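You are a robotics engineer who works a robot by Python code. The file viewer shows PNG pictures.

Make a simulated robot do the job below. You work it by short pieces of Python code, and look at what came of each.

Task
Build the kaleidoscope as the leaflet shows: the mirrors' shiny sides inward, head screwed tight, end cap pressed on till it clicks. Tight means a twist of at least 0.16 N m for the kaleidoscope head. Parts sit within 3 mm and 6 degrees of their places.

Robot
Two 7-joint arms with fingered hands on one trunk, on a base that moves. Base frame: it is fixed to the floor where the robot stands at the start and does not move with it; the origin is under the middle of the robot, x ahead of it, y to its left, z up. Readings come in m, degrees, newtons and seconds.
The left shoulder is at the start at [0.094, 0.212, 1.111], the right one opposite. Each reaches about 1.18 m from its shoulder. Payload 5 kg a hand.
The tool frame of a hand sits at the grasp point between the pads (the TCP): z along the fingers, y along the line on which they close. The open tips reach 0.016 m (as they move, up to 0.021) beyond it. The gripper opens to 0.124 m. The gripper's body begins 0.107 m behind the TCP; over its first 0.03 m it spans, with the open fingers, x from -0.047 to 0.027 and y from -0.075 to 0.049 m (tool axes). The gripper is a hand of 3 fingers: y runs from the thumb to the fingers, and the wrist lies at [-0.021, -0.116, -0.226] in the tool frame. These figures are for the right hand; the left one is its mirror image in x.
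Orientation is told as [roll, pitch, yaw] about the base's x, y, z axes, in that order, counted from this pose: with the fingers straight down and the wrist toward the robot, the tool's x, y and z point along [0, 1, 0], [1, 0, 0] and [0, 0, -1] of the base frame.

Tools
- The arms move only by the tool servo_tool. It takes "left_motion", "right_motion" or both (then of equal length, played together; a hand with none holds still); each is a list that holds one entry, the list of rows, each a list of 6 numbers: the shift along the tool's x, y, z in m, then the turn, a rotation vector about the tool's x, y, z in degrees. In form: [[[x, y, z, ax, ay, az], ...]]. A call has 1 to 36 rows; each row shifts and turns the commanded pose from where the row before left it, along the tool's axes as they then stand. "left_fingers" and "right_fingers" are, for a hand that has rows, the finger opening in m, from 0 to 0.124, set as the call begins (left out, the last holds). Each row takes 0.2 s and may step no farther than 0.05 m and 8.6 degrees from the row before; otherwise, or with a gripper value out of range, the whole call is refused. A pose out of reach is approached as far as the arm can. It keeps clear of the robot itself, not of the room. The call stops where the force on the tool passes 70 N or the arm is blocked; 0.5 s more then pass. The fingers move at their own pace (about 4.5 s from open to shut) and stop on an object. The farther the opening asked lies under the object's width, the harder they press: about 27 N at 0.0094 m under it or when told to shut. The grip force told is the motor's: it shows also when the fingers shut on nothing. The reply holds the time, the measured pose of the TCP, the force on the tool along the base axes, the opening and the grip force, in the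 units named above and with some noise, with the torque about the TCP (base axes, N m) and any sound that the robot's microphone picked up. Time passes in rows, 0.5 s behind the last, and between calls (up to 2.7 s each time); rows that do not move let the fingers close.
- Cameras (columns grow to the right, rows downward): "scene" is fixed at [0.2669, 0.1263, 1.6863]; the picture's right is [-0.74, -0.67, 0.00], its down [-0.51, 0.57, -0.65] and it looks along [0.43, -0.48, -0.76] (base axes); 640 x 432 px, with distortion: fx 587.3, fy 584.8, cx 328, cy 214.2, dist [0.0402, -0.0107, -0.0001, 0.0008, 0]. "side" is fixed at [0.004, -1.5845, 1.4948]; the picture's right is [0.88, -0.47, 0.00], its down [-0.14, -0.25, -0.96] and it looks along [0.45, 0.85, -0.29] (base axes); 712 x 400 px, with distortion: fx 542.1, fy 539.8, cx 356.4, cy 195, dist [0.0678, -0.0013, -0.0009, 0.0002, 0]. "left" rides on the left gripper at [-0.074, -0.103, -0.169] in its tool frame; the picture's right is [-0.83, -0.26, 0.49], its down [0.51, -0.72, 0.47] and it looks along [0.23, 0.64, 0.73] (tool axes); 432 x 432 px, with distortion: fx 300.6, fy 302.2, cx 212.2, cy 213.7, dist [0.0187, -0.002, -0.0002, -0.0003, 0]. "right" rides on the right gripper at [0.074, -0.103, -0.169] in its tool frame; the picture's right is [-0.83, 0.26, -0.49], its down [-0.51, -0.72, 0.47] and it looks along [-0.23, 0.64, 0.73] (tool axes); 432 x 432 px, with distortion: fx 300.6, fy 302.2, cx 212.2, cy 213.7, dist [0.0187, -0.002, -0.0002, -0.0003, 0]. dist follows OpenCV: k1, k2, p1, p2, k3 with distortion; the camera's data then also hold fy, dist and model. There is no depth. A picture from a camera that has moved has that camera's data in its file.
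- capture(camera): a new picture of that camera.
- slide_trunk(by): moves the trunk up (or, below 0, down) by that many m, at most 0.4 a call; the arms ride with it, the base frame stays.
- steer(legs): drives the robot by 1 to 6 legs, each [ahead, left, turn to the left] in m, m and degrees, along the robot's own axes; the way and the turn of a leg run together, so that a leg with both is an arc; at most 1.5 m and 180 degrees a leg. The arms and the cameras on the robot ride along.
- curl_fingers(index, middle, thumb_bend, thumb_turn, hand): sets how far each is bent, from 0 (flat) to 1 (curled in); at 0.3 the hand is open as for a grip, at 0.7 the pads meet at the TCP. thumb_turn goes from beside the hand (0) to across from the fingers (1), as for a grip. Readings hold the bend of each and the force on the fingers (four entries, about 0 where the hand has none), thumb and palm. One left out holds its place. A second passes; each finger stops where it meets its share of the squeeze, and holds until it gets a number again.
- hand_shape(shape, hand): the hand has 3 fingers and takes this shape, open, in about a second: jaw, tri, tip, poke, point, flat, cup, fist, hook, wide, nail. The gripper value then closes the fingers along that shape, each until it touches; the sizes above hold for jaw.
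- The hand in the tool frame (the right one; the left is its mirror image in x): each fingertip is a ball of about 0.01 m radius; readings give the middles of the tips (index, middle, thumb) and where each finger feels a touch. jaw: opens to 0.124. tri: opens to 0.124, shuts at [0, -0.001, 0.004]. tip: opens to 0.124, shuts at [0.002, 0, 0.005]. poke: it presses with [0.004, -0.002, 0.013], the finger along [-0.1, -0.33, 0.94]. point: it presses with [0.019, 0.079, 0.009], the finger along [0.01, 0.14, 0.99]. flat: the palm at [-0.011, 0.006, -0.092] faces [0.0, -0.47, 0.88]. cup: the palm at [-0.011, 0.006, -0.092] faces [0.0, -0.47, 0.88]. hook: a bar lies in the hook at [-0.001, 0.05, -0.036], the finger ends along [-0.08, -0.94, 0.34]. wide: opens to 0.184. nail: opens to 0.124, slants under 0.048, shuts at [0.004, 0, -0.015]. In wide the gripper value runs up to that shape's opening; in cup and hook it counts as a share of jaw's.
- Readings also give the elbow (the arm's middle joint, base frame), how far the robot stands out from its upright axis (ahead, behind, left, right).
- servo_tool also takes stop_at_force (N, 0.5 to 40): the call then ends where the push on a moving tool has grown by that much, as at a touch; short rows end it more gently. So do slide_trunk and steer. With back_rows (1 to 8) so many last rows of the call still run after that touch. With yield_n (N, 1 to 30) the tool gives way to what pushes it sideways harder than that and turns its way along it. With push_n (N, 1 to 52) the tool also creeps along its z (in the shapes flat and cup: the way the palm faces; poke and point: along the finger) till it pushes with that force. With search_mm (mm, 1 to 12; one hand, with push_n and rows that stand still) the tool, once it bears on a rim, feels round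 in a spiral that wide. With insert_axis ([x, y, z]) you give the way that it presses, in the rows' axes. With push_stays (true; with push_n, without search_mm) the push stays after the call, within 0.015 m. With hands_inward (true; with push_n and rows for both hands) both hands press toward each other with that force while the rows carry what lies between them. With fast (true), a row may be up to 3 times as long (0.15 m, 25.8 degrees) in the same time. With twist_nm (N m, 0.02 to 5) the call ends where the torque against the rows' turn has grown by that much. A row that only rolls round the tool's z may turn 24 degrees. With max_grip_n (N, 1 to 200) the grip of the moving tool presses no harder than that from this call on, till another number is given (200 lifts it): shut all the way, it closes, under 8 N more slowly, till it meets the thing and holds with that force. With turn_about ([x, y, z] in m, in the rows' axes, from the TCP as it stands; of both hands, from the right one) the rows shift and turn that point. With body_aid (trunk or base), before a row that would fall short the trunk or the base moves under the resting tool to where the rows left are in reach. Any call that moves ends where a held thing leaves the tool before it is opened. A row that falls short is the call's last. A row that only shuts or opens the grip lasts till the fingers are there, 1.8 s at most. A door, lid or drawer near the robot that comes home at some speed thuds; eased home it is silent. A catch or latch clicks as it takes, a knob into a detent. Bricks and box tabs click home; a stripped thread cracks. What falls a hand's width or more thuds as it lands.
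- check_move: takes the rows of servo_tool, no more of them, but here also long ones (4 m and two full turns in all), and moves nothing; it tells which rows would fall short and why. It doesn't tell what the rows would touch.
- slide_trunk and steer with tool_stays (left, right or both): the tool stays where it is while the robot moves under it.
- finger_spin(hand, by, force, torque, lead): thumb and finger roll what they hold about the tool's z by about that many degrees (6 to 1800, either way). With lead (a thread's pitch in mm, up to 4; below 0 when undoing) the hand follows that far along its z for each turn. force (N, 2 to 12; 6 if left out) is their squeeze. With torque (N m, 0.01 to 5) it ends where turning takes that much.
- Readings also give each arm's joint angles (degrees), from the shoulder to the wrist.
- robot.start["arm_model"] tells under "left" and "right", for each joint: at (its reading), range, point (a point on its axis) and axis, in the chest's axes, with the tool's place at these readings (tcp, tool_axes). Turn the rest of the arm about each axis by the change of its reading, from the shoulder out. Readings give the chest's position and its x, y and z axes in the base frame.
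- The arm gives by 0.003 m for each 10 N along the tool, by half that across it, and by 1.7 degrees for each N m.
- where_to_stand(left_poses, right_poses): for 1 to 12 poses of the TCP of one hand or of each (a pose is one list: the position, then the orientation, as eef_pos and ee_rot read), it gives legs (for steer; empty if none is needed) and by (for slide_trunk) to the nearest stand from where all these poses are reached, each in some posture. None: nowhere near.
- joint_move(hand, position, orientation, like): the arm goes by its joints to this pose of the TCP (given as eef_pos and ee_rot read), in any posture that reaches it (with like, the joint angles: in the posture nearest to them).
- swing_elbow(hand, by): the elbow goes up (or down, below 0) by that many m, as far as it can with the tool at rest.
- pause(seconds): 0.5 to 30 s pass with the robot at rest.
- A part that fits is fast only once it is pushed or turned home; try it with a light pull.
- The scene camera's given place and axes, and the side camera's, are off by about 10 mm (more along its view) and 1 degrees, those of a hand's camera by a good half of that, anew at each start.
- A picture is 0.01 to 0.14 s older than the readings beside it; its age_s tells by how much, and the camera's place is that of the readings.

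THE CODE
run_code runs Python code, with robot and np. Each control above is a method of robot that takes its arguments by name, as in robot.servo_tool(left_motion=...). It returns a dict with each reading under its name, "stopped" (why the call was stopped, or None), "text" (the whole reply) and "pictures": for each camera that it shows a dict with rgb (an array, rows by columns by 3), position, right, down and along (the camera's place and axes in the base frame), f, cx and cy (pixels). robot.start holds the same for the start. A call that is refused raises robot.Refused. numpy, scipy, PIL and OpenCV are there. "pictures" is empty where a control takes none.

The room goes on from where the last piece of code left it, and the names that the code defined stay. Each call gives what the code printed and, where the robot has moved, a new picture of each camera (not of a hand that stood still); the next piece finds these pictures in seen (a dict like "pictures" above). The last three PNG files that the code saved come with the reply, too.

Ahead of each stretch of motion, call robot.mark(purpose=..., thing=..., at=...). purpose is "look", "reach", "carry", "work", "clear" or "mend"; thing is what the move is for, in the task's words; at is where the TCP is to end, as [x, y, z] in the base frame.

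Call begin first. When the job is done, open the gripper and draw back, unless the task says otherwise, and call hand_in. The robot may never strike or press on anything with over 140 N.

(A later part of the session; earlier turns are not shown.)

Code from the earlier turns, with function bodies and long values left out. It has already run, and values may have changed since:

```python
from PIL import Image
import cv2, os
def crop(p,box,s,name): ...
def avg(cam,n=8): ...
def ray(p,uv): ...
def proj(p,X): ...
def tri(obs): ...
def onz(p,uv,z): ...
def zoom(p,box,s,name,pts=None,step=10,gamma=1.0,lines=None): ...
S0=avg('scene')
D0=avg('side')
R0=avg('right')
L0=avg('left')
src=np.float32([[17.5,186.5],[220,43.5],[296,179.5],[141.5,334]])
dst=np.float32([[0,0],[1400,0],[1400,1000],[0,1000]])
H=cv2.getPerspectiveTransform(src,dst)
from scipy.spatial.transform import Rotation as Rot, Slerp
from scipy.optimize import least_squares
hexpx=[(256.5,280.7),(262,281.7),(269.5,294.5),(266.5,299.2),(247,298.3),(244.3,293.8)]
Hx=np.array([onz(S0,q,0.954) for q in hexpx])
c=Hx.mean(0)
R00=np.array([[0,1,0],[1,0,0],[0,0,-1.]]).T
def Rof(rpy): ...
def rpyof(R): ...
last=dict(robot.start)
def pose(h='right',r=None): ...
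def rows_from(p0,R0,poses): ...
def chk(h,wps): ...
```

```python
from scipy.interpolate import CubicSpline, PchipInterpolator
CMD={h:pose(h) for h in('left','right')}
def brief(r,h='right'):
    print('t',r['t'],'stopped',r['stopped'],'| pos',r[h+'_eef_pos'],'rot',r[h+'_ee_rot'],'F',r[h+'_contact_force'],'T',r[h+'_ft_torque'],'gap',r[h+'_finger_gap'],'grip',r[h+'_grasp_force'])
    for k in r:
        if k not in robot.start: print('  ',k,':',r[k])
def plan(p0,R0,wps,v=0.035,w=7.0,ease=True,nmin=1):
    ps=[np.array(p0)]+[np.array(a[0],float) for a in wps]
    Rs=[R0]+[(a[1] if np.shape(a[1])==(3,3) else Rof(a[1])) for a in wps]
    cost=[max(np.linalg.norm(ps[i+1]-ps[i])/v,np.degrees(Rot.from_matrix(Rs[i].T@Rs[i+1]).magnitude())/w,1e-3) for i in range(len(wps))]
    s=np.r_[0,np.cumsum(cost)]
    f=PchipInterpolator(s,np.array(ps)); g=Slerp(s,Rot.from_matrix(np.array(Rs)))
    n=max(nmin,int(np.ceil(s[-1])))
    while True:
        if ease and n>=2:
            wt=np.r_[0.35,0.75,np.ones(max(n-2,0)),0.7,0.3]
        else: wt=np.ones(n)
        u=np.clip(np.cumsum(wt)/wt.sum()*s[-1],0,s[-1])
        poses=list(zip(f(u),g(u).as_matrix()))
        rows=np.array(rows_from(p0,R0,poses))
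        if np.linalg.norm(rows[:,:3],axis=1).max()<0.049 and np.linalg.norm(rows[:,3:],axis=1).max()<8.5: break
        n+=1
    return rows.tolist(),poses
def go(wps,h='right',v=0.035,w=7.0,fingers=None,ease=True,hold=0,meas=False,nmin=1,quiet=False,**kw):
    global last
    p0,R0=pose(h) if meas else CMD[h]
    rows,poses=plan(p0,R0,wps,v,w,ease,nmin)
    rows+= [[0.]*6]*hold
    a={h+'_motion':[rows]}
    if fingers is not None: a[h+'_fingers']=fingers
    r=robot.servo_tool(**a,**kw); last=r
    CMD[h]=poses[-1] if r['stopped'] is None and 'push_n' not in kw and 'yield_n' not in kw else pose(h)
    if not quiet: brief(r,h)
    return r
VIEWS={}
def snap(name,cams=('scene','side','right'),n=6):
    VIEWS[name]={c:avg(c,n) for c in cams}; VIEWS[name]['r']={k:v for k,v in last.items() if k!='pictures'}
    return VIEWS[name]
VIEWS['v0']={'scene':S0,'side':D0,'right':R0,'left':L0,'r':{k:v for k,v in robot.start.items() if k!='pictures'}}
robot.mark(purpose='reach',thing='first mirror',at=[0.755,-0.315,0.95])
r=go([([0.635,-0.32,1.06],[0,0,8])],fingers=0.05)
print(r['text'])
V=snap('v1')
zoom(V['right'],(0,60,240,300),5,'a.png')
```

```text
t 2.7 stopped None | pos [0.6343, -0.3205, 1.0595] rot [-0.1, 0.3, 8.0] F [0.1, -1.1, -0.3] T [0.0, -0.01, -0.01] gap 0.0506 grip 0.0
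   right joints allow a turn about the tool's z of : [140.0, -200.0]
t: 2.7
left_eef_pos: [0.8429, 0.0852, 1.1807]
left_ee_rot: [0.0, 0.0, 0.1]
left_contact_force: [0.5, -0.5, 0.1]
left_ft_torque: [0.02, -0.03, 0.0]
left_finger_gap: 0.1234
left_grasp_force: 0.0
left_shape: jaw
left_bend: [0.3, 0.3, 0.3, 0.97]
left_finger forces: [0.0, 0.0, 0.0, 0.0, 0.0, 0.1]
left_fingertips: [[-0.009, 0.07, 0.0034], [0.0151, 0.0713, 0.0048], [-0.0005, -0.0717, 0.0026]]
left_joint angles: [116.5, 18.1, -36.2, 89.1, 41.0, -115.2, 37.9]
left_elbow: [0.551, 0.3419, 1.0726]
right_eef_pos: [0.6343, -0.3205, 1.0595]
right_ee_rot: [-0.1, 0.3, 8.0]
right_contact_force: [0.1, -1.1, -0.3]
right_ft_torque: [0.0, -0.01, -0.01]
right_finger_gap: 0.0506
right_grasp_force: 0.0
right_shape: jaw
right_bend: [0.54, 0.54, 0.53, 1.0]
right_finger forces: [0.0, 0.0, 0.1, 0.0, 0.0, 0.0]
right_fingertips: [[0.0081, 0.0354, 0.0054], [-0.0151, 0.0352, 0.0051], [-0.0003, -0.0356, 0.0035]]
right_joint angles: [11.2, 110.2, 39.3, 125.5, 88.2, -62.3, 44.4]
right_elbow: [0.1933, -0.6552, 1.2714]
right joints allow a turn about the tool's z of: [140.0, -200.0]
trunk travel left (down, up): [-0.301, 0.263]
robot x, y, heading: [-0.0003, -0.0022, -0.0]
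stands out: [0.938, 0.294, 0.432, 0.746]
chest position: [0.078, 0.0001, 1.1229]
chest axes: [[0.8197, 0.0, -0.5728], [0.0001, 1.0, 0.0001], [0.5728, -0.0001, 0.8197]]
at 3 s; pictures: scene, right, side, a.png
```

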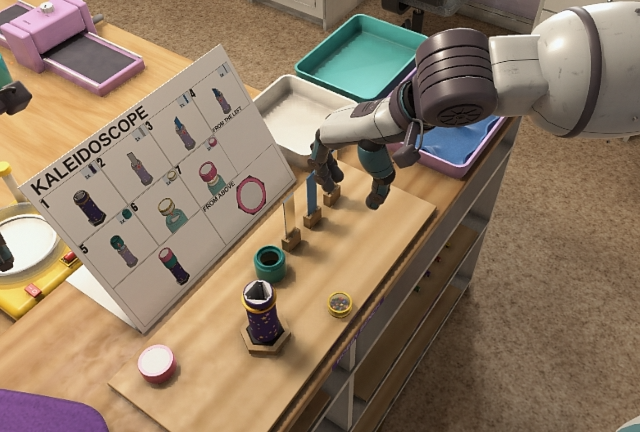

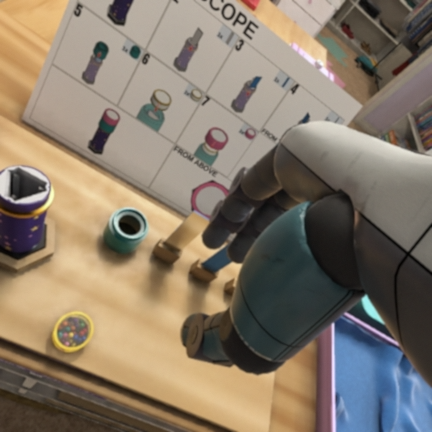

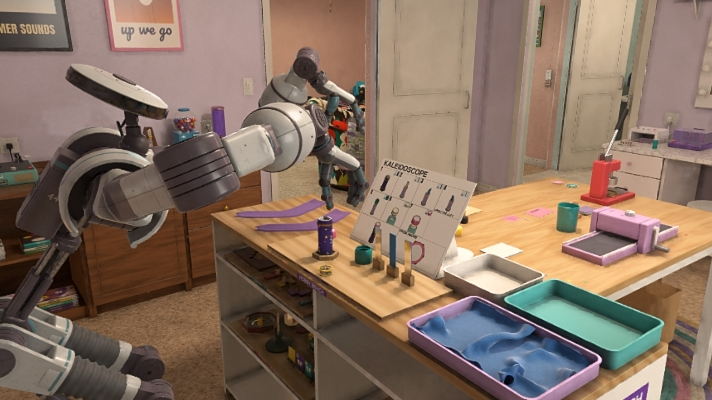

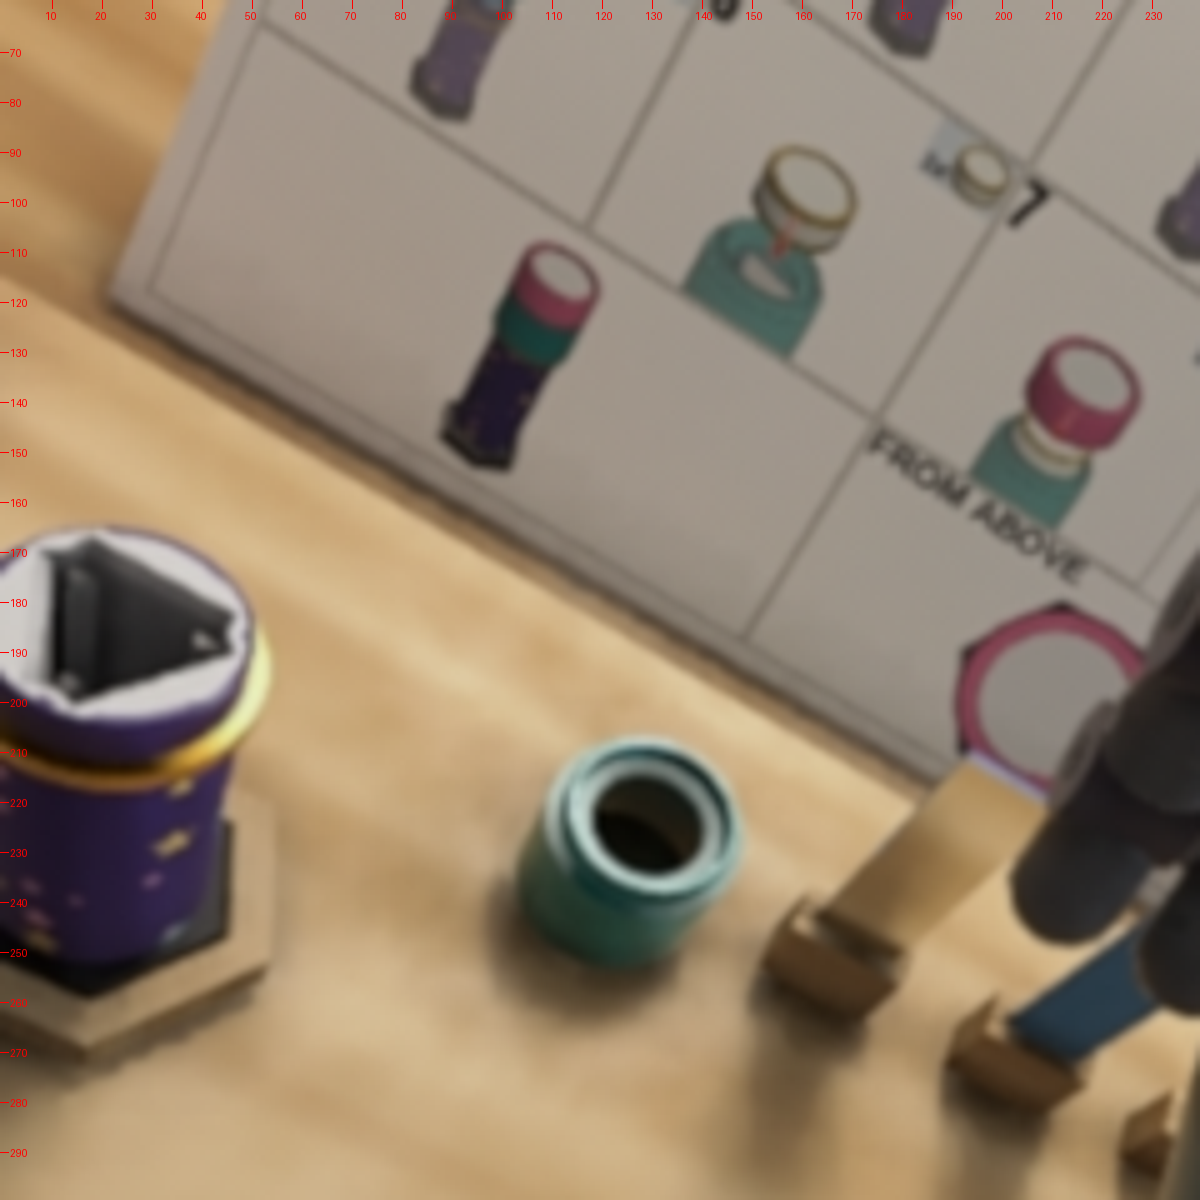

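```python
zoom(V['right'],(0,158,60,220),16,'a.png',gamma=0.55,step=5)
def tipsW(r,h='right'):
    p,R=pose(h,r); return np.array([p+R@np.array(t) for t in r[h+'_fingertips']])
def circ(p,X,rad=0.01):
    d=X-p['position']; d/=np.linalg.norm(d); a=np.cross(d,[0.1,0.2,1]);a/=np.linalg.norm(a);b=np.cross(d,a)
    t=np.linspace(0,2*np.pi,30); return proj(p,X+rad*(np.outer(np.cos(t),a)+np.outer(np.sin(t),b)))
T=tipsW(V['r'])
zoom(V['scene'],(305,140,405,220),10,'b.png',lines=[circ(V['scene'],x) for x in T],gamma=0.7)
zoom(V['right'],(165,190,285,380),6,'c1.png',lines=[circ(V['right'],x) for x in T],gamma=0.7)
zoom(V['side'],(310,150,380,220),8,'c2.png',lines=[circ(V['side'],x) for x in T],gamma=0.7)
def hcat(names,out):
    ims=[Image.open(n).copy() for n in names]; W=sum(i.width for i in ims);Hh=max(i.height for i in ims)
    o=Image.new('RGB',(W,Hh));x=0
    for i in ims: o.paste(i,(x,0));x+=i.width
    for n in names: os.remove(n)
    o.save(out)
hcat(['c1.png','c2.png'],'c.png')
```

```text
at 3 s; pictures: a.png, b.png, c.png
```

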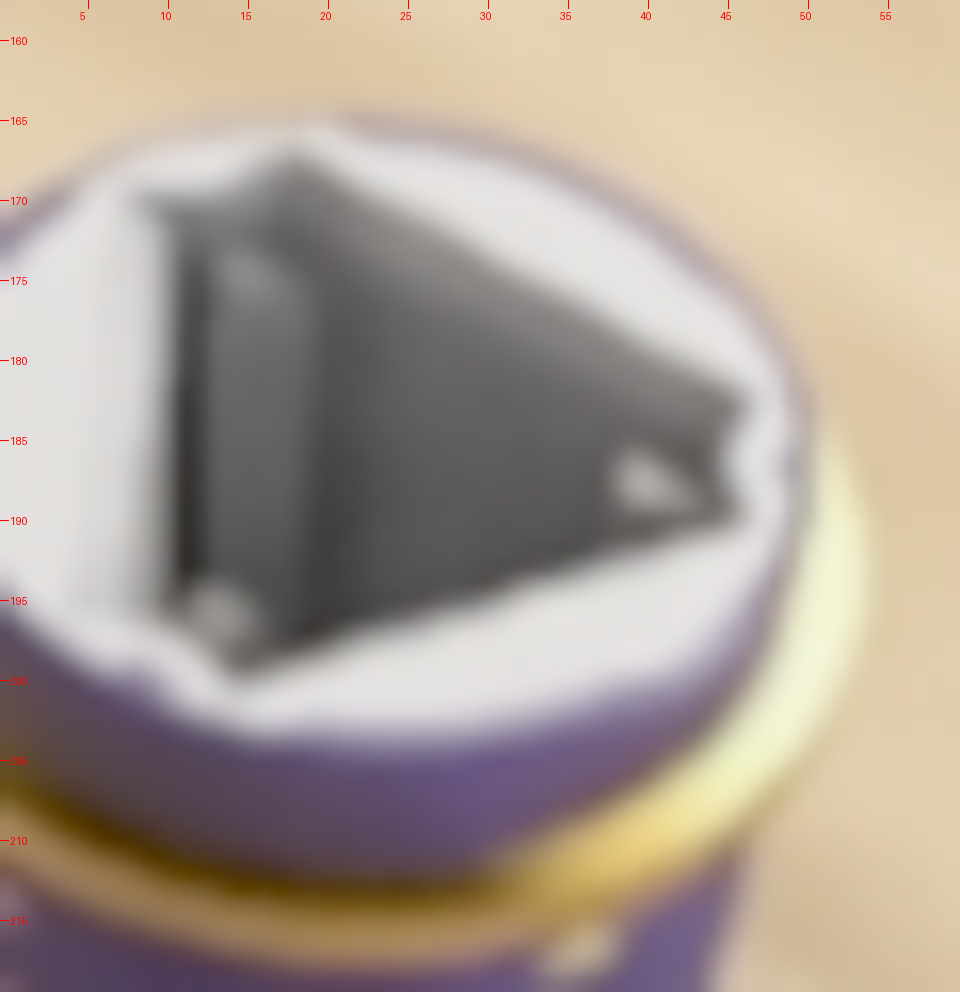

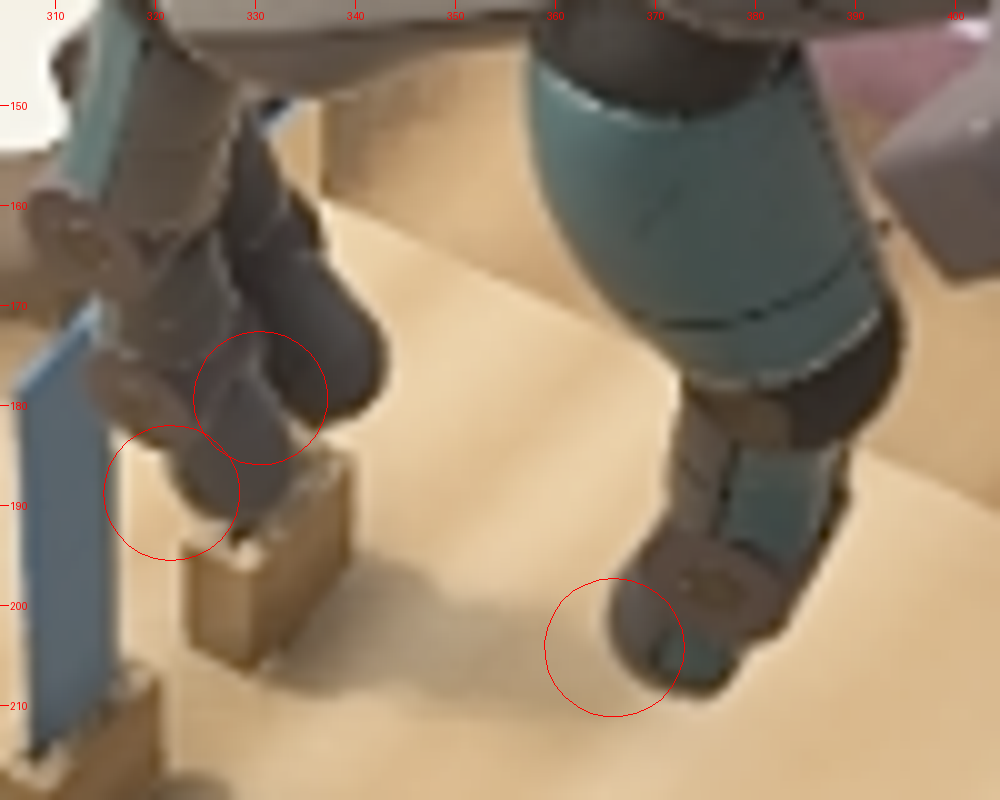

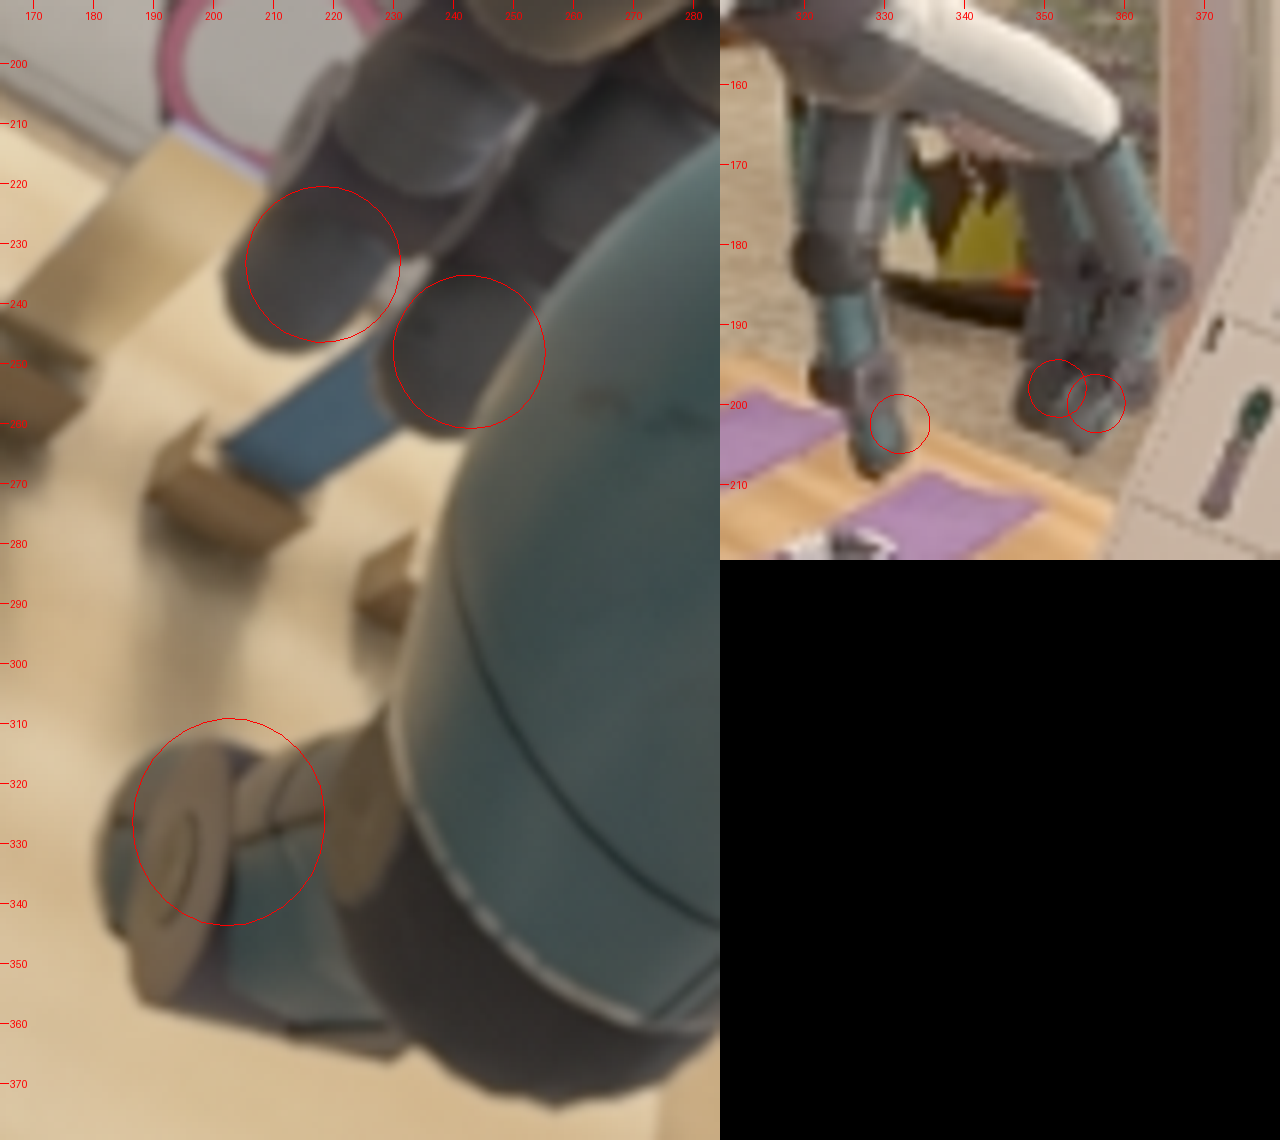

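```python
CAL={c:np.zeros(6) for c in('scene','side','right','left')}
def apply(p,x):
    M=np.stack([p['right'],p['down'],p['along']],1)
    U,_,Vt=np.linalg.svd(M);M=U@Vt
    q=dict(p); q['position']=np.array(p['position'])+M@x[:3]
    M2=M@Rot.from_rotvec(x[3:]).as_matrix()
    q['right'],q['down'],q['along']=M2.T
    return q
VN={}
def cam(v,c):
    return apply(VIEWS[v][c],CAL[c]+VN.get((v,c),0))
# leaflet features
LC=np.array([[0.9599,-0.0049,1.0773],[1.015,-0.4236,1.085],[0.8668,-0.4476,0.8241],[0.8104,-0.0256,0.8206]])
def fitplane(X):
    c=X.mean(0); n=np.linalg.svd(X-c)[2][2]; return c,n
PL=fitplane(LC)
def onplane(p,uv,pl):
    o,d=ray(p,uv); return o+d*((pl[0]-o)@pl[1])/(d@pl[1])
Hi=np.linalg.inv(H)
featR=[(100,55),(250,55),(400,55),(550,55),(700,55),(50,135),(375,135),(715,135),(1050,135),(1330,135),(200,210),(200,350),(540,230),(540,350),(875,220),(875,350),(1205,220),(1205,330),(1110,380),(1250,380),(55,425),(360,425),(700,425),(1010,425),(200,510),(200,650),(537,540),(537,640),(870,540),(870,640),(370,750),(370,930),(760,710),(920,710),(960,790),(1120,790),(960,920),(1120,920),(50,960),(1360,960)]
featS=[cv2.perspectiveTransform(np.float32([[f]]),Hi)[0,0] for f in featR]
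def gray(p): return np.float32(p['rgb']@np.array([.3,.5,.2]))
def patch(p,X,e1,e2,n,res):
    g=np.arange(-n,n+1)*res; A,B=np.meshgrid(g,g)
    W=X+A.reshape(-1,1)*e1+B.reshape(-1,1)*e2
    if ((W-p['position'])@p['along']).min()<0.03: return None,None
    uv=proj(p,W).reshape(2*n+1,2*n+1,2).astype(np.float32)
    return cv2.remap(gray(p),uv[...,0],uv[...,1],cv2.INTER_CUBIC,borderMode=cv2.BORDER_REPLICATE),uv
OBS={}
def add(name,v,c,uv,s=0.4): OBS.setdefault(name,{})[(v,c)]=(np.array(uv,float),s)
def match_leaflet(v,c,search=30,thr=0.8):
    ref=cam('v0','scene'); p=cam(v,c); n=PL[1]; e1=np.cross(n,[0,0,1]);e1/=np.linalg.norm(e1);e2=np.cross(n,e1); k=0
    for i,f in enumerate(featS):
        OBS.get('L%d'%i,{}).pop((v,c),None)
        X=onplane(ref,f,PL); res=0.0008;N=26
        t,_=patch(ref,X,e1,e2,N,res); im,uv=patch(p,X,e1,e2,N+search,res)
        if im is None: continue
        u=uv[search:-search,search:-search]; hh,ww=p['rgb'].shape[:2]
        if u[...,0].min()<2 or u[...,1].min()<2 or u[...,0].max()>ww-3 or u[...,1].max()>hh-3: continue
        t=cv2.GaussianBlur(t,(0,0),1.5);im=cv2.GaussianBlur(im,(0,0),1.5)
        m=cv2.matchTemplate(im,t,cv2.TM_CCOEFF_NORMED); y,x=np.unravel_index(m.argmax(),m.shape)
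        if m.max()<thr or x in(0,m.shape[1]-1) or y in(0,m.shape[0]-1): continue
        gx=(m[y,x+1]-m[y,x-1])/2;gy=(m[y+1,x]-m[y-1,x])/2
        Hh=np.array([[m[y,x+1]+m[y,x-1]-2*m[y,x],0],[0,m[y+1,x]+m[y-1,x]-2*m[y,x]]]);Hh[0,1]=Hh[1,0]=(m[y+1,x+1]+m[y-1,x-1]-m[y+1,x-1]-m[y-1,x+1])/4
        dx,dy=-np.linalg.solve(Hh,[gx,gy])
        Y=X+res*((x+dx-search)*e1+(y+dy-search)*e2)
        add('L%d'%i,v,c,proj(p,Y)[0],0.3); add('L%d'%i,'v0','scene',f,0.3); k+=1
    return k
FIX=[]  # (view,cam,X,uv,sigma)
def fproj(p,X):
    X=X-p['position']; z=X@p['along']; x=X@p['right']/z;y=X@p['down']/z
    k1,k2,p1,p2,_=p['dist']; r2=x*x+y*y; d=1+k1*r2+k2*r2*r2
    return np.stack([p['f']*(x*d+2*p1*x*y+p2*(r2+2*x*x))+p['cx'],p['fy']*(y*d+p1*(r2+2*y*y)+2*p2*x*y)+p['cy']],-1)
PT={}; EXTRA=[]
def BA(verbose=True):
    global PL
    names=[n for n in OBS if len(OBS[n])>=2]
    X0=np.array([tri([(cam(*k),o[0]) for k,o in OBS[n].items()])[0] for n in names])
    cs=list(CAL); keys=sorted({k for n in names for k in OBS[n]}|{(f[0],f[1]) for f in FIX}); hk=[k for k in keys if k[1] in('left','right')]
    G={k:([i for i,n in enumerate(names) if k in OBS[n]],np.array([OBS[n][k][0] for n in names if k in OBS[n]]),np.array([OBS[n][k][1] for n in names if k in OBS[n]])) for k in keys}
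    sg={'scene':np.r_[.007,.007,.012,[np.radians(.7)]*3],'right':np.r_[.004,.004,.006,[np.radians(.4)]*3]};sg['side']=sg['scene'];sg['left']=sg['right']
    sv=np.r_[[.0003]*3,[np.radians(.06)]*3]; o=24+6*len(hk)
    def un(x):
        return {c:x[6*i:6*i+6]*sg[c] for i,c in enumerate(cs)},{k:x[24+6*i:30+6*i]*sv for i,k in enumerate(hk)},X0+x[o:].reshape(-1,3)*.001
    def res(x,rep=False):
        C,N,X=un(x); out=[x[:o]]
        Pc={k:apply(VIEWS[k[0]][k[1]],C[k[1]]+N.get(k,0)) for k in keys}
        for k in keys:
            idx,uv,s=G[k]
            if not idx: continue
            e=fproj(Pc[k],X[idx])-uv; z=(e/s[:,None]).ravel(); out.append(z/(1+(z/2.5)**2)**.25)
            if rep: print(k,len(idx),'rms',np.sqrt((e**2).mean()).round(2),[(names[i],e[j].round(1).tolist()) for j,i in enumerate(idx) if np.abs(e[j]).max()>0.9])
        for v,c,Xf,uv,s in FIX:
            e=fproj(Pc[(v,c)],Xf)-uv; out.append(e/s)
            if rep: print('fix',v,c,e.round(1),end='; ')
        D=dict(zip(names,X))
        for f in EXTRA: out.append(np.atleast_1d(f(D)))
        return np.concatenate(out)
    x0=np.zeros(o+3*len(names))
    for i,c in enumerate(cs): x0[6*i:6*i+6]=CAL[c]/sg[c]
    s=least_squares(res,x0,method='lm'); C,N,X=un(s.x)
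    if verbose: res(s.x,True);print()
    CAL.update(C);VN.clear();VN.update(N);PT.clear();PT.update(zip(names,X))
    cov=np.linalg.inv(s.jac.T@s.jac); sd=np.sqrt(np.diag(cov))[o:].reshape(-1,3)
    PL=fitplane(np.array([PT[n] for n in names if n[0]=='L']))
    if verbose:
        for c in cs: print(c,CAL[c][:3]*1000,np.degrees(CAL[c][3:]))
        for n,e in zip(names,sd):
            if n[0]!='L': print(n,PT[n],'sd mm',e.round(1))
for k in [('v0','side'),('v0','right'),('v0','left'),('v1','right')]: print(k,match_leaflet(*k,thr=0.75))
add('head','v0','scene',(269,255.7));add('head','v0','side',(363,247.3),.6);add('head','v0','right',(34.5,130.8),.6);add('head','v1','right',(129.5,222.3),.6)
add('m2L','v0','scene',(306.3,178.3));add('m2L','v0','side',(389.3,232.7));add('m2L','v0','right',(113,128.8),.6)
add('m2R','v0','scene',(315.3,168.8));add('m2R','v0','side',(395,235.3));add('m2R','v0','right',(127.5,136.3),.6)
add('m1L','v0','scene',(282.8,201.8));add('m1L','v1','right',(193.7,210.3),.6);add('m1L','v0','right',(74.5,109.8),.8)
add('m1R','v0','scene',(292.7,191.8));add('m1R','v0','right',(90,117.3),.8);add('m1R','v0','side',(380.3,228.7),.6)
add('m3L','v0','scene',(327.8,156.3));add('m3L','v0','right',(148,147),.8);add('m3L','v0','side',(404.6,239.6),.6)
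add('m3R','v0','scene',(336.3,147.3));add('m3R','v0','right',(162,153.5),.8);add('m3R','v0','side',(411,242.3),.6)
add('cell','v0','scene',(339.3,301.5));add('cell','v0','side',(325,267.7));add('cell','v1','right',(73.5,330),1.)
for n,a,b in [('A1',(256.5,280.7),(46.8,182)),('A2',(262.2,281.6),(46.3,190.3)),('B1',(269.7,294.5),(14.5,200.3)),('C1',(247,298.3),(7,169.6)),('C2',(244.3,293.8),(18,166.5))]:
    add(n,'v0','scene',a,.5);add(n,'v1','right',b,.6)
add('star1','v0','scene',(263.4,317.7));add('hexb','v0','scene',(290.3,331.5),.6);add('hexb','v1','right',(17,269),.8)
add('tube','v0','scene',(257.5,291.5));add('tube','v0','side',(324.2,218))
T=tipsW(VIEWS['v1']['r'])
FIX[:]=[('v1','scene',T[0],(327.2,184.7),1.),('v1','scene',T[1],(336.5,175),1.),('v1','scene',T[2],(372.3,202),1.2),
 ('v1','right',T[0],(214.5,235.5),1.2),('v1','right',T[1],(239.8,250),1.2),('v1','right',T[2],(197,330),1.5),
 ('v1','side',T[0],(349.7,200),.8),('v1','side',T[1],(354.5,202.5),.8),('v1','side',T[2],(329.2,205),.8)]
EXTRA[:]=[lambda D:(np.array([D[n][2] for n in('m1L','m1R','m2L','m2R','m3L','m3R')])-np.mean([D[n][2] for n in('m1L','m1R','m2L','m2R','m3L','m3R')]))/0.0003]
BA(False)
for k in [('v0','side'),('v0','right'),('v0','left'),('v1','right')]: print(k,match_leaflet(*k,search=8,thr=0.8))
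BA()
```

```text
('v0', 'side') 36
('v0', 'right') 20
('v0', 'left') 7
('v1', 'right') 23
('v0', 'side') 33
('v0', 'right') 17
('v0', 'left') 9
('v1', 'right') 22
('v0', 'left') 9 rms 0.07 []
('v0', 'right') 24 rms 0.18 []
('v0', 'scene') 52 rms 0.07 []
('v0', 'side') 41 rms 0.14 []
('v1', 'right') 31 rms 0.15 [('L36', [-0.1, 0.9])]
fix v1 scene [0.6 0.1]; fix v1 scene [0.4 0.3]; fix v1 scene [ 0.  -1.4]; fix v1 right [-0.4  0.1]; fix v1 right [-1.1 -0.1]; fix v1 right [ 1.3 -0.6]; fix v1 side [-0.3  0.5]; fix v1 side [-0.2 -0.1]; fix v1 side [0.4 0.2]; 
scene [7.3028 1.4842 8.4831] [-0.262  -1.0767 -0.298 ]
side [ 3.8058 -7.4909  5.3309] [-0.0284  0.0965  0.2576]
right [ 2.3273 -1.5705  1.0519] [-0.0231  0.2805  0.4148]
left [5.7624 4.4118 8.8347] [-0.2468 -0.0108  0.4466]
head [ 0.7457 -0.2414  0.8739] sd mm [1.4 0.9 1.8]
m2L [ 0.7674 -0.3592  0.9587] sd mm [1.2 1.  1.3]
m2R [ 0.771  -0.3853  0.9588] sd mm [1.3 1.  1.3]
m1L [ 0.7582 -0.2949  0.9587] sd mm [1.2 0.8 1.3]
m1R [ 0.7618 -0.3209  0.9588] sd mm [1.3 1.  1.3]
m3L [ 0.7766 -0.4232  0.9587] sd mm [1.4 1.1 1.3]
m3R [ 0.7808 -0.4499  0.9587] sd mm [1.4 1.2 1.3]
cell [ 0.6079 -0.2669  0.8477] sd mm [1.2 1.  1.7]
A1 [ 0.6783 -0.1617  0.9544] sd mm [1.3 0.9 1.9]
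A2 [ 0.6717 -0.1669  0.9528] sd mm [1.3 0.9 1.9]
B1 [ 0.6449 -0.1575  0.9561] sd mm [1.2 1.  1.9]
C1 [ 0.6652 -0.1315  0.955 ] sd mm [1.2 1.  1.8]
C2 [ 0.6745 -0.1343  0.9541] sd mm [1.2 1.  1.8]
hexb [ 0.6307 -0.1756  0.8412] sd mm [1.4 1.1 2.8]
tube [ 0.6626 -0.1495  0.9553] sd mm [1.2 1.1 1.6]
at 3 s; pictures: none, as the robot has not moved
```

```python
YAW=8.2
def ex(y): return np.array([-np.sin(np.radians(y)),np.cos(np.radians(y)),0])
def ey(y): return np.array([np.cos(np.radians(y)),np.sin(np.radians(y)),0])
Z=np.array([0,0,1.])
g1=np.array([0.760,-0.3079,0.954])+0.003*ex(YAW)
robot.mark(purpose='reach',thing='first mirror',at=g1.tolist())
r=go([(g1+[-0.004,0,0.042],[0,0,YAW]),(g1,[0,0,YAW])],v=0.025,fingers=0.024)
print(r['right_fingertips'],r['right_finger forces'])
V=snap('v2')
T=tipsW(V['r'])
p=cam('v2','scene');zoom(p,(260,160,330,250),9,'c1.png',lines=[circ(p,x) for x in T],gamma=0.7)
p=cam('v2','side');zoom(p,(350,200,410,275),9,'c2.png',lines=[circ(p,x) for x in T],gamma=0.7)
hcat(['c1.png','c2.png'],'a.png')
p=cam('v2','right');zoom(p,(120,220,280,360),7,'b.png',lines=[circ(p,x) for x in T],gamma=0.7,pts=proj(p,[PT['m1L'],PT['m1R']]))
```

```text
t 5.0 stopped None | pos [0.7591, -0.3041, 0.9525] rot [0.0, 0.3, 8.0] F [-0.1, -0.1, -0.2] T [-0.03, 0.0, -0.01] gap 0.0251 grip 0.0
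   right joints allow a turn about the tool's z of : [140.0, -200.0]
[[0.0075, 0.0203, 0.0045], [-0.0151, 0.0226, 0.0037], [-0.0001, -0.0232, 0.0027]] [0.0, 0.0, 0.0, 0.0, 0.0, 0.0]
at 5 s; pictures: scene, right, side, a.png, b.png
```

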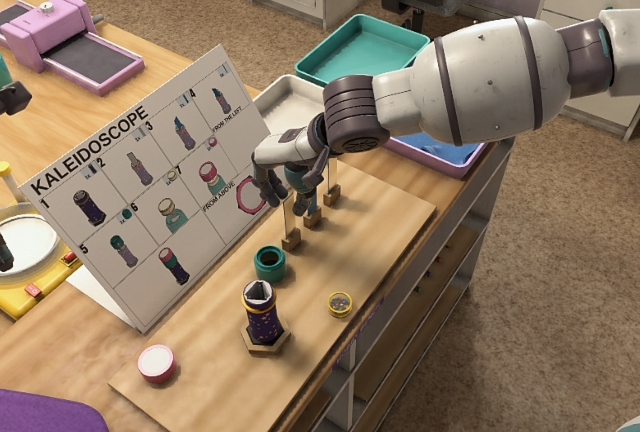

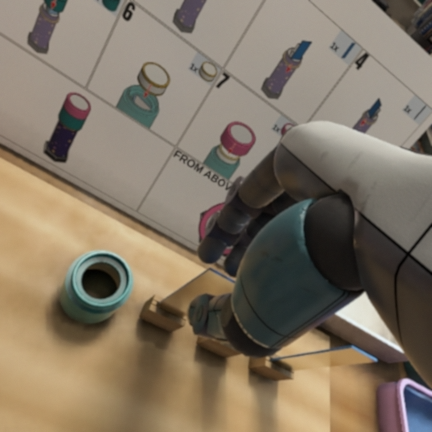

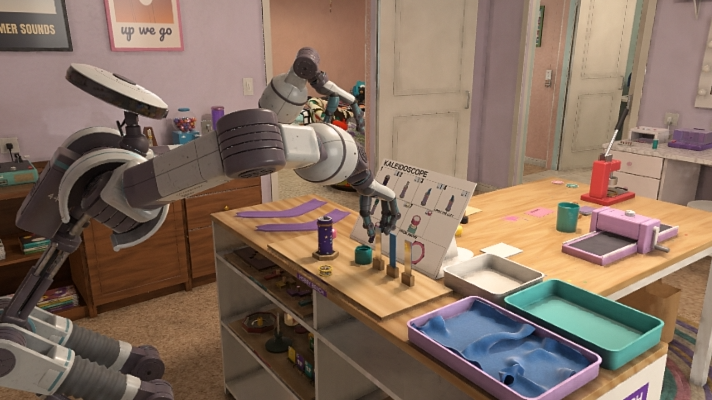

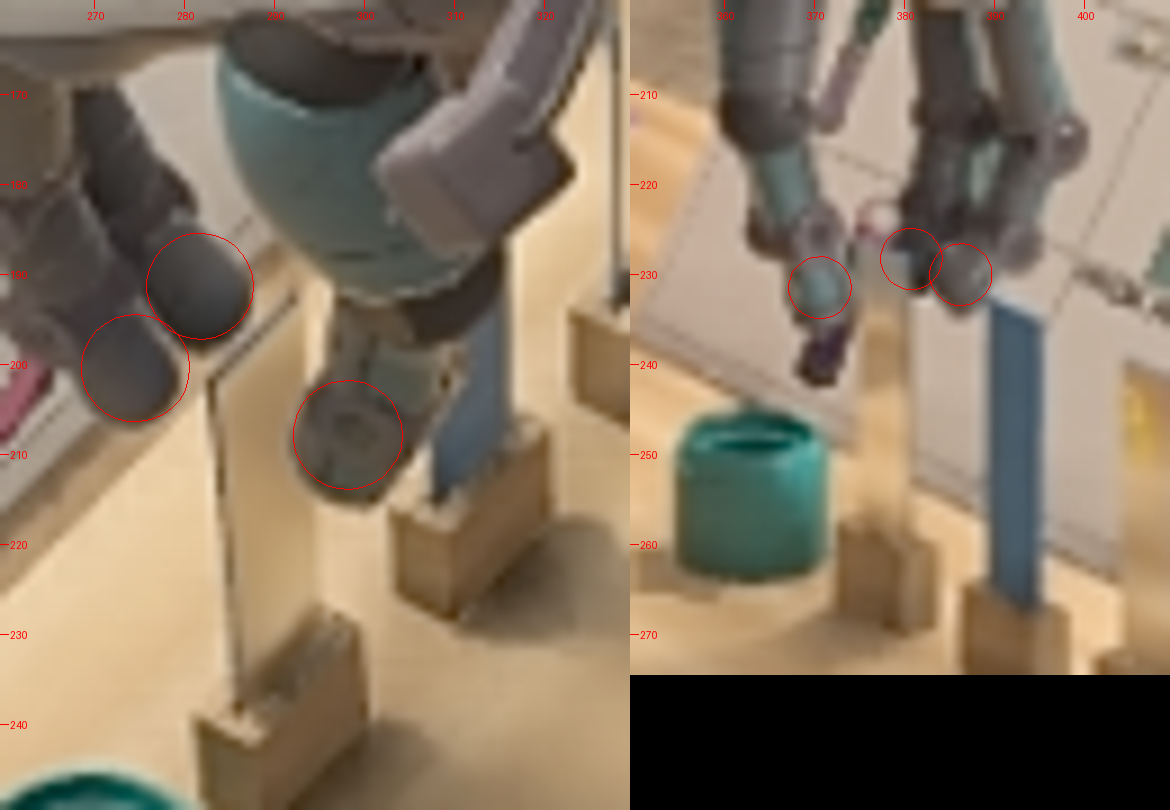

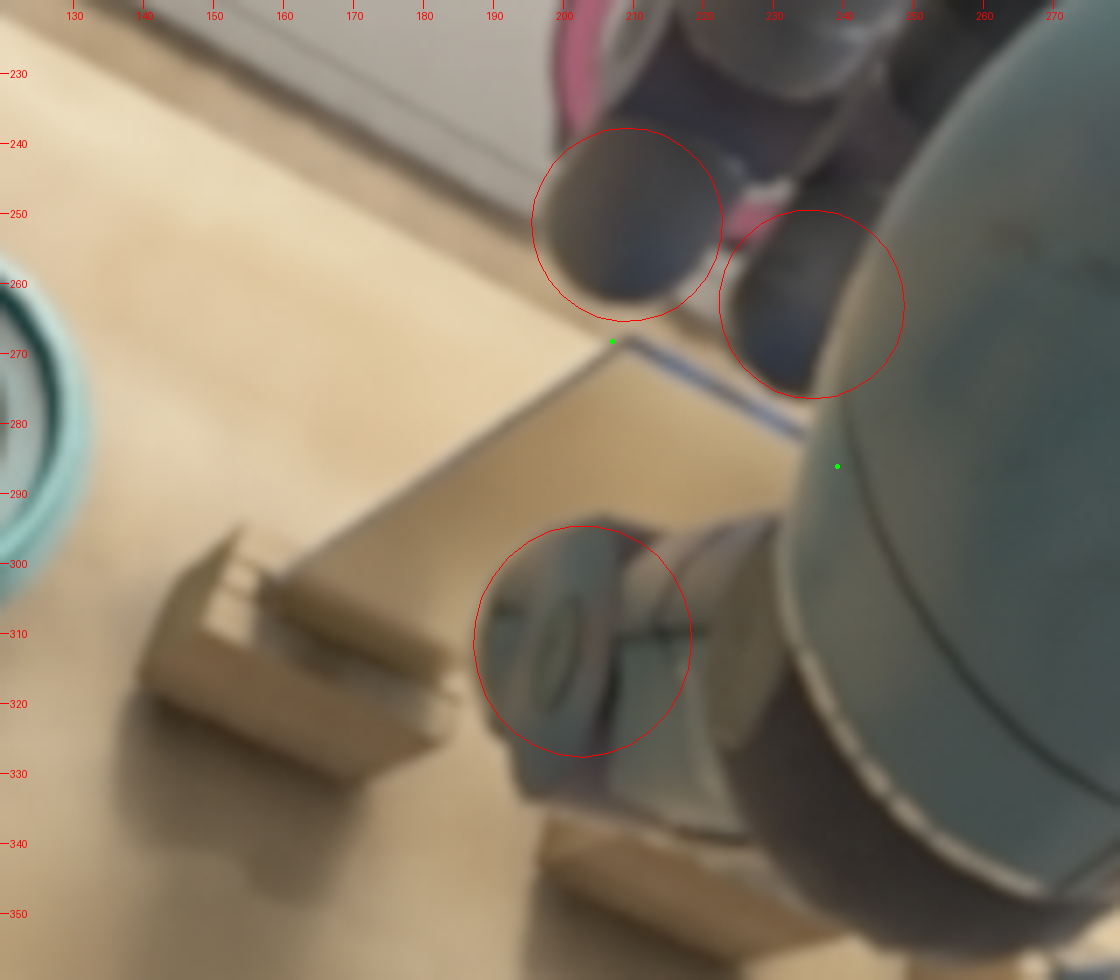

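```python
print(match_leaflet('v2','right',search=8))
add('m1L','v2','right',(208.5,268),.5)
FIX+= [('v2','right',T[0],(209.3,250.6),.7),('v2','right',T[1],(235.8,264),1.),('v2','scene',T[0],(273.9,201),.7),('v2','scene',T[1],(281.7,192.3),.7)]
zoom(V['right'],(50,240,140,330),7,'c1.png');zoom(V['right'],(300,320,390,390),7,'c2.png');hcat(['c1.png','c2.png'],'a.png')
BA()
p,R=pose()
for n in('m1L','m1R'): print(n,R.T@(PT[n]-p))
```

```text
13
('v0', 'left') 9 rms 0.07 []
('v0', 'right') 24 rms 0.22 []
('v0', 'scene') 52 rms 0.07 []
('v0', 'side') 41 rms 0.14 []
('v1', 'right') 31 rms 0.16 []
('v2', 'right') 14 rms 0.08 []
fix v1 scene [0.5 0.4]; fix v1 scene [0.2 0.5]; fix v1 scene [-0.  -1.3]; fix v1 right [-0.9 -0.1]; fix v1 right [-1.6 -0.2]; fix v1 right [ 1.1 -0.7]; fix v1 side [-0.4  0.6]; fix v1 side [-0.4  0. ]; fix v1 side [0.3 0.2]; fix v2 right [0.3 0.6]; fix v2 right [ 0.1 -1.4]; fix v2 scene [0.6 0.1]; fix v2 scene [-0.1 -0.3]; 
scene [7.9202 4.8709 9.6785] [-0.0063 -1.112  -0.1497]
side [ 0.3114 -7.2111  6.4213] [-0.009   0.2418  0.0297]
right [ 1.4581 -0.9782  1.1674] [0.0869 0.49   0.4407]
left [6.5391 4.1208 8.9031] [-0.073  -0.0133  0.4176]
head [ 0.7467 -0.2424  0.8745] sd mm [1.1 0.7 1.6]
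m2L [ 0.7677 -0.3599  0.9596] sd mm [1.  0.8 1.1]
m2R [ 0.7714 -0.386   0.9597] sd mm [1.  0.8 1.1]
m1L [ 0.7582 -0.2953  0.9596] sd mm [0.9 0.5 1.1]
m1R [ 0.7621 -0.3216  0.9597] sd mm [1.  0.8 1.1]
m3L [ 0.7769 -0.4239  0.9596] sd mm [1.1 0.9 1.1]
m3R [ 0.7811 -0.4506  0.9596] sd mm [1.2 1.  1.1]
cell [ 0.609  -0.2676  0.8479] sd mm [0.9 0.9 1.5]
A1 [ 0.679  -0.1624  0.9546] sd mm [1.2 0.8 1.8]
A2 [ 0.6724 -0.1676  0.953 ] sd mm [1.2 0.8 1.8]
B1 [ 0.6456 -0.1582  0.9562] sd mm [1.1 0.8 1.8]
C1 [ 0.666  -0.1322  0.9551] sd mm [1.1 0.8 1.7]
C2 [ 0.6752 -0.135   0.9542] sd mm [1.1 0.8 1.7]
hexb [ 0.632  -0.1764  0.8414] sd mm [1.2 1.  2.7]
tube [ 0.6634 -0.1502  0.9553] sd mm [1.1 1.  1.5]
m1L [ 0.0088  0.0002 -0.0071]
m1R [-0.0178  0.0005 -0.0072]
at 5 s; pictures: a.png
```

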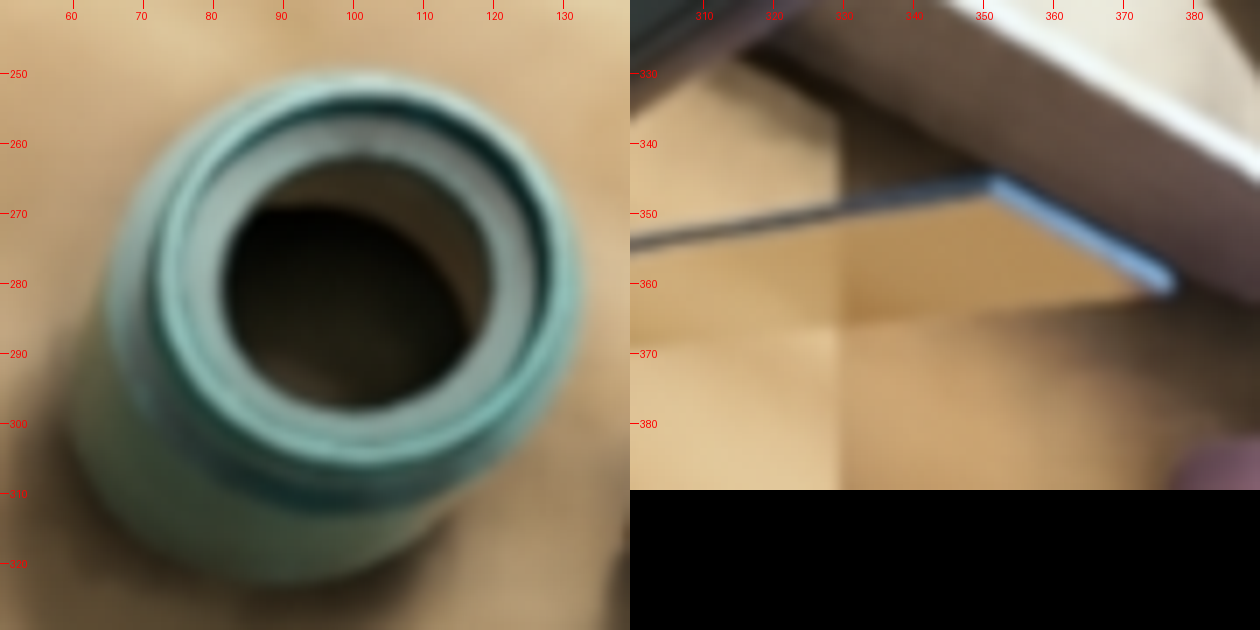

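```python
add('m3L','v2','right',(351,345.3),.5);add('m3R','v2','right',(377.3,360.5),.5);add('head','v2','right',(101,278),.7)
def still(n,h='right',fingers=None,**kw):
    global last
    a={h+'_motion':[[[0.]*6]*n]}
    if fingers is not None: a[h+'_fingers']=fingers
    r=robot.servo_tool(**a,**kw); last=r; brief(r,h); print(r[h+'_fingertips'],r[h+'_finger forces']); return r
r=still(4,fingers=0.0,max_grip_n=8)
V=snap('v3')
T=tipsW(V['r'])
p=cam('v3','scene');zoom(p,(260,160,330,260),9,'c1.png',gamma=0.7,pts=proj(p,[PT['m1L'],PT['m1R']]))
p=cam('v3','side');zoom(p,(350,200,410,275),9,'c2.png',gamma=0.7)
hcat(['c1.png','c2.png'],'a.png')
p=cam('v3','right');zoom(p,(120,220,280,360),7,'b.png',gamma=0.7,pts=proj(p,[PT['m1L'],PT['m1R']]))
```

```text
t 7.4 stopped None | pos [0.7591, -0.3041, 0.9529] rot [0.0, 0.2, 8.0] F [0.5, 0.2, 0.1] T [0.0, -0.02, 0.0] gap 0.0003 grip 7.6
   left_mean force : [0.06, -0.03, 0.02]
   right_mean force : [-0.05, -0.14, 0.11]
   right_touch : [[0.008, -0.0007, 0.0044], [-0.0156, 0.0006, 0.0054], [0.0004, -0.0024, 0.0026]]
   right joints allow a turn about the tool's z of : [140.0, -200.0]
[[0.0078, 0.0078, 0.0053], [-0.0157, 0.0089, 0.0039], [-0.0003, -0.01, 0.0029]] [5.3, 1.9, 0.1, 0.1, 7.0, 0.0]
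at 7 s; pictures: scene, right, side, a.png, b.png
```

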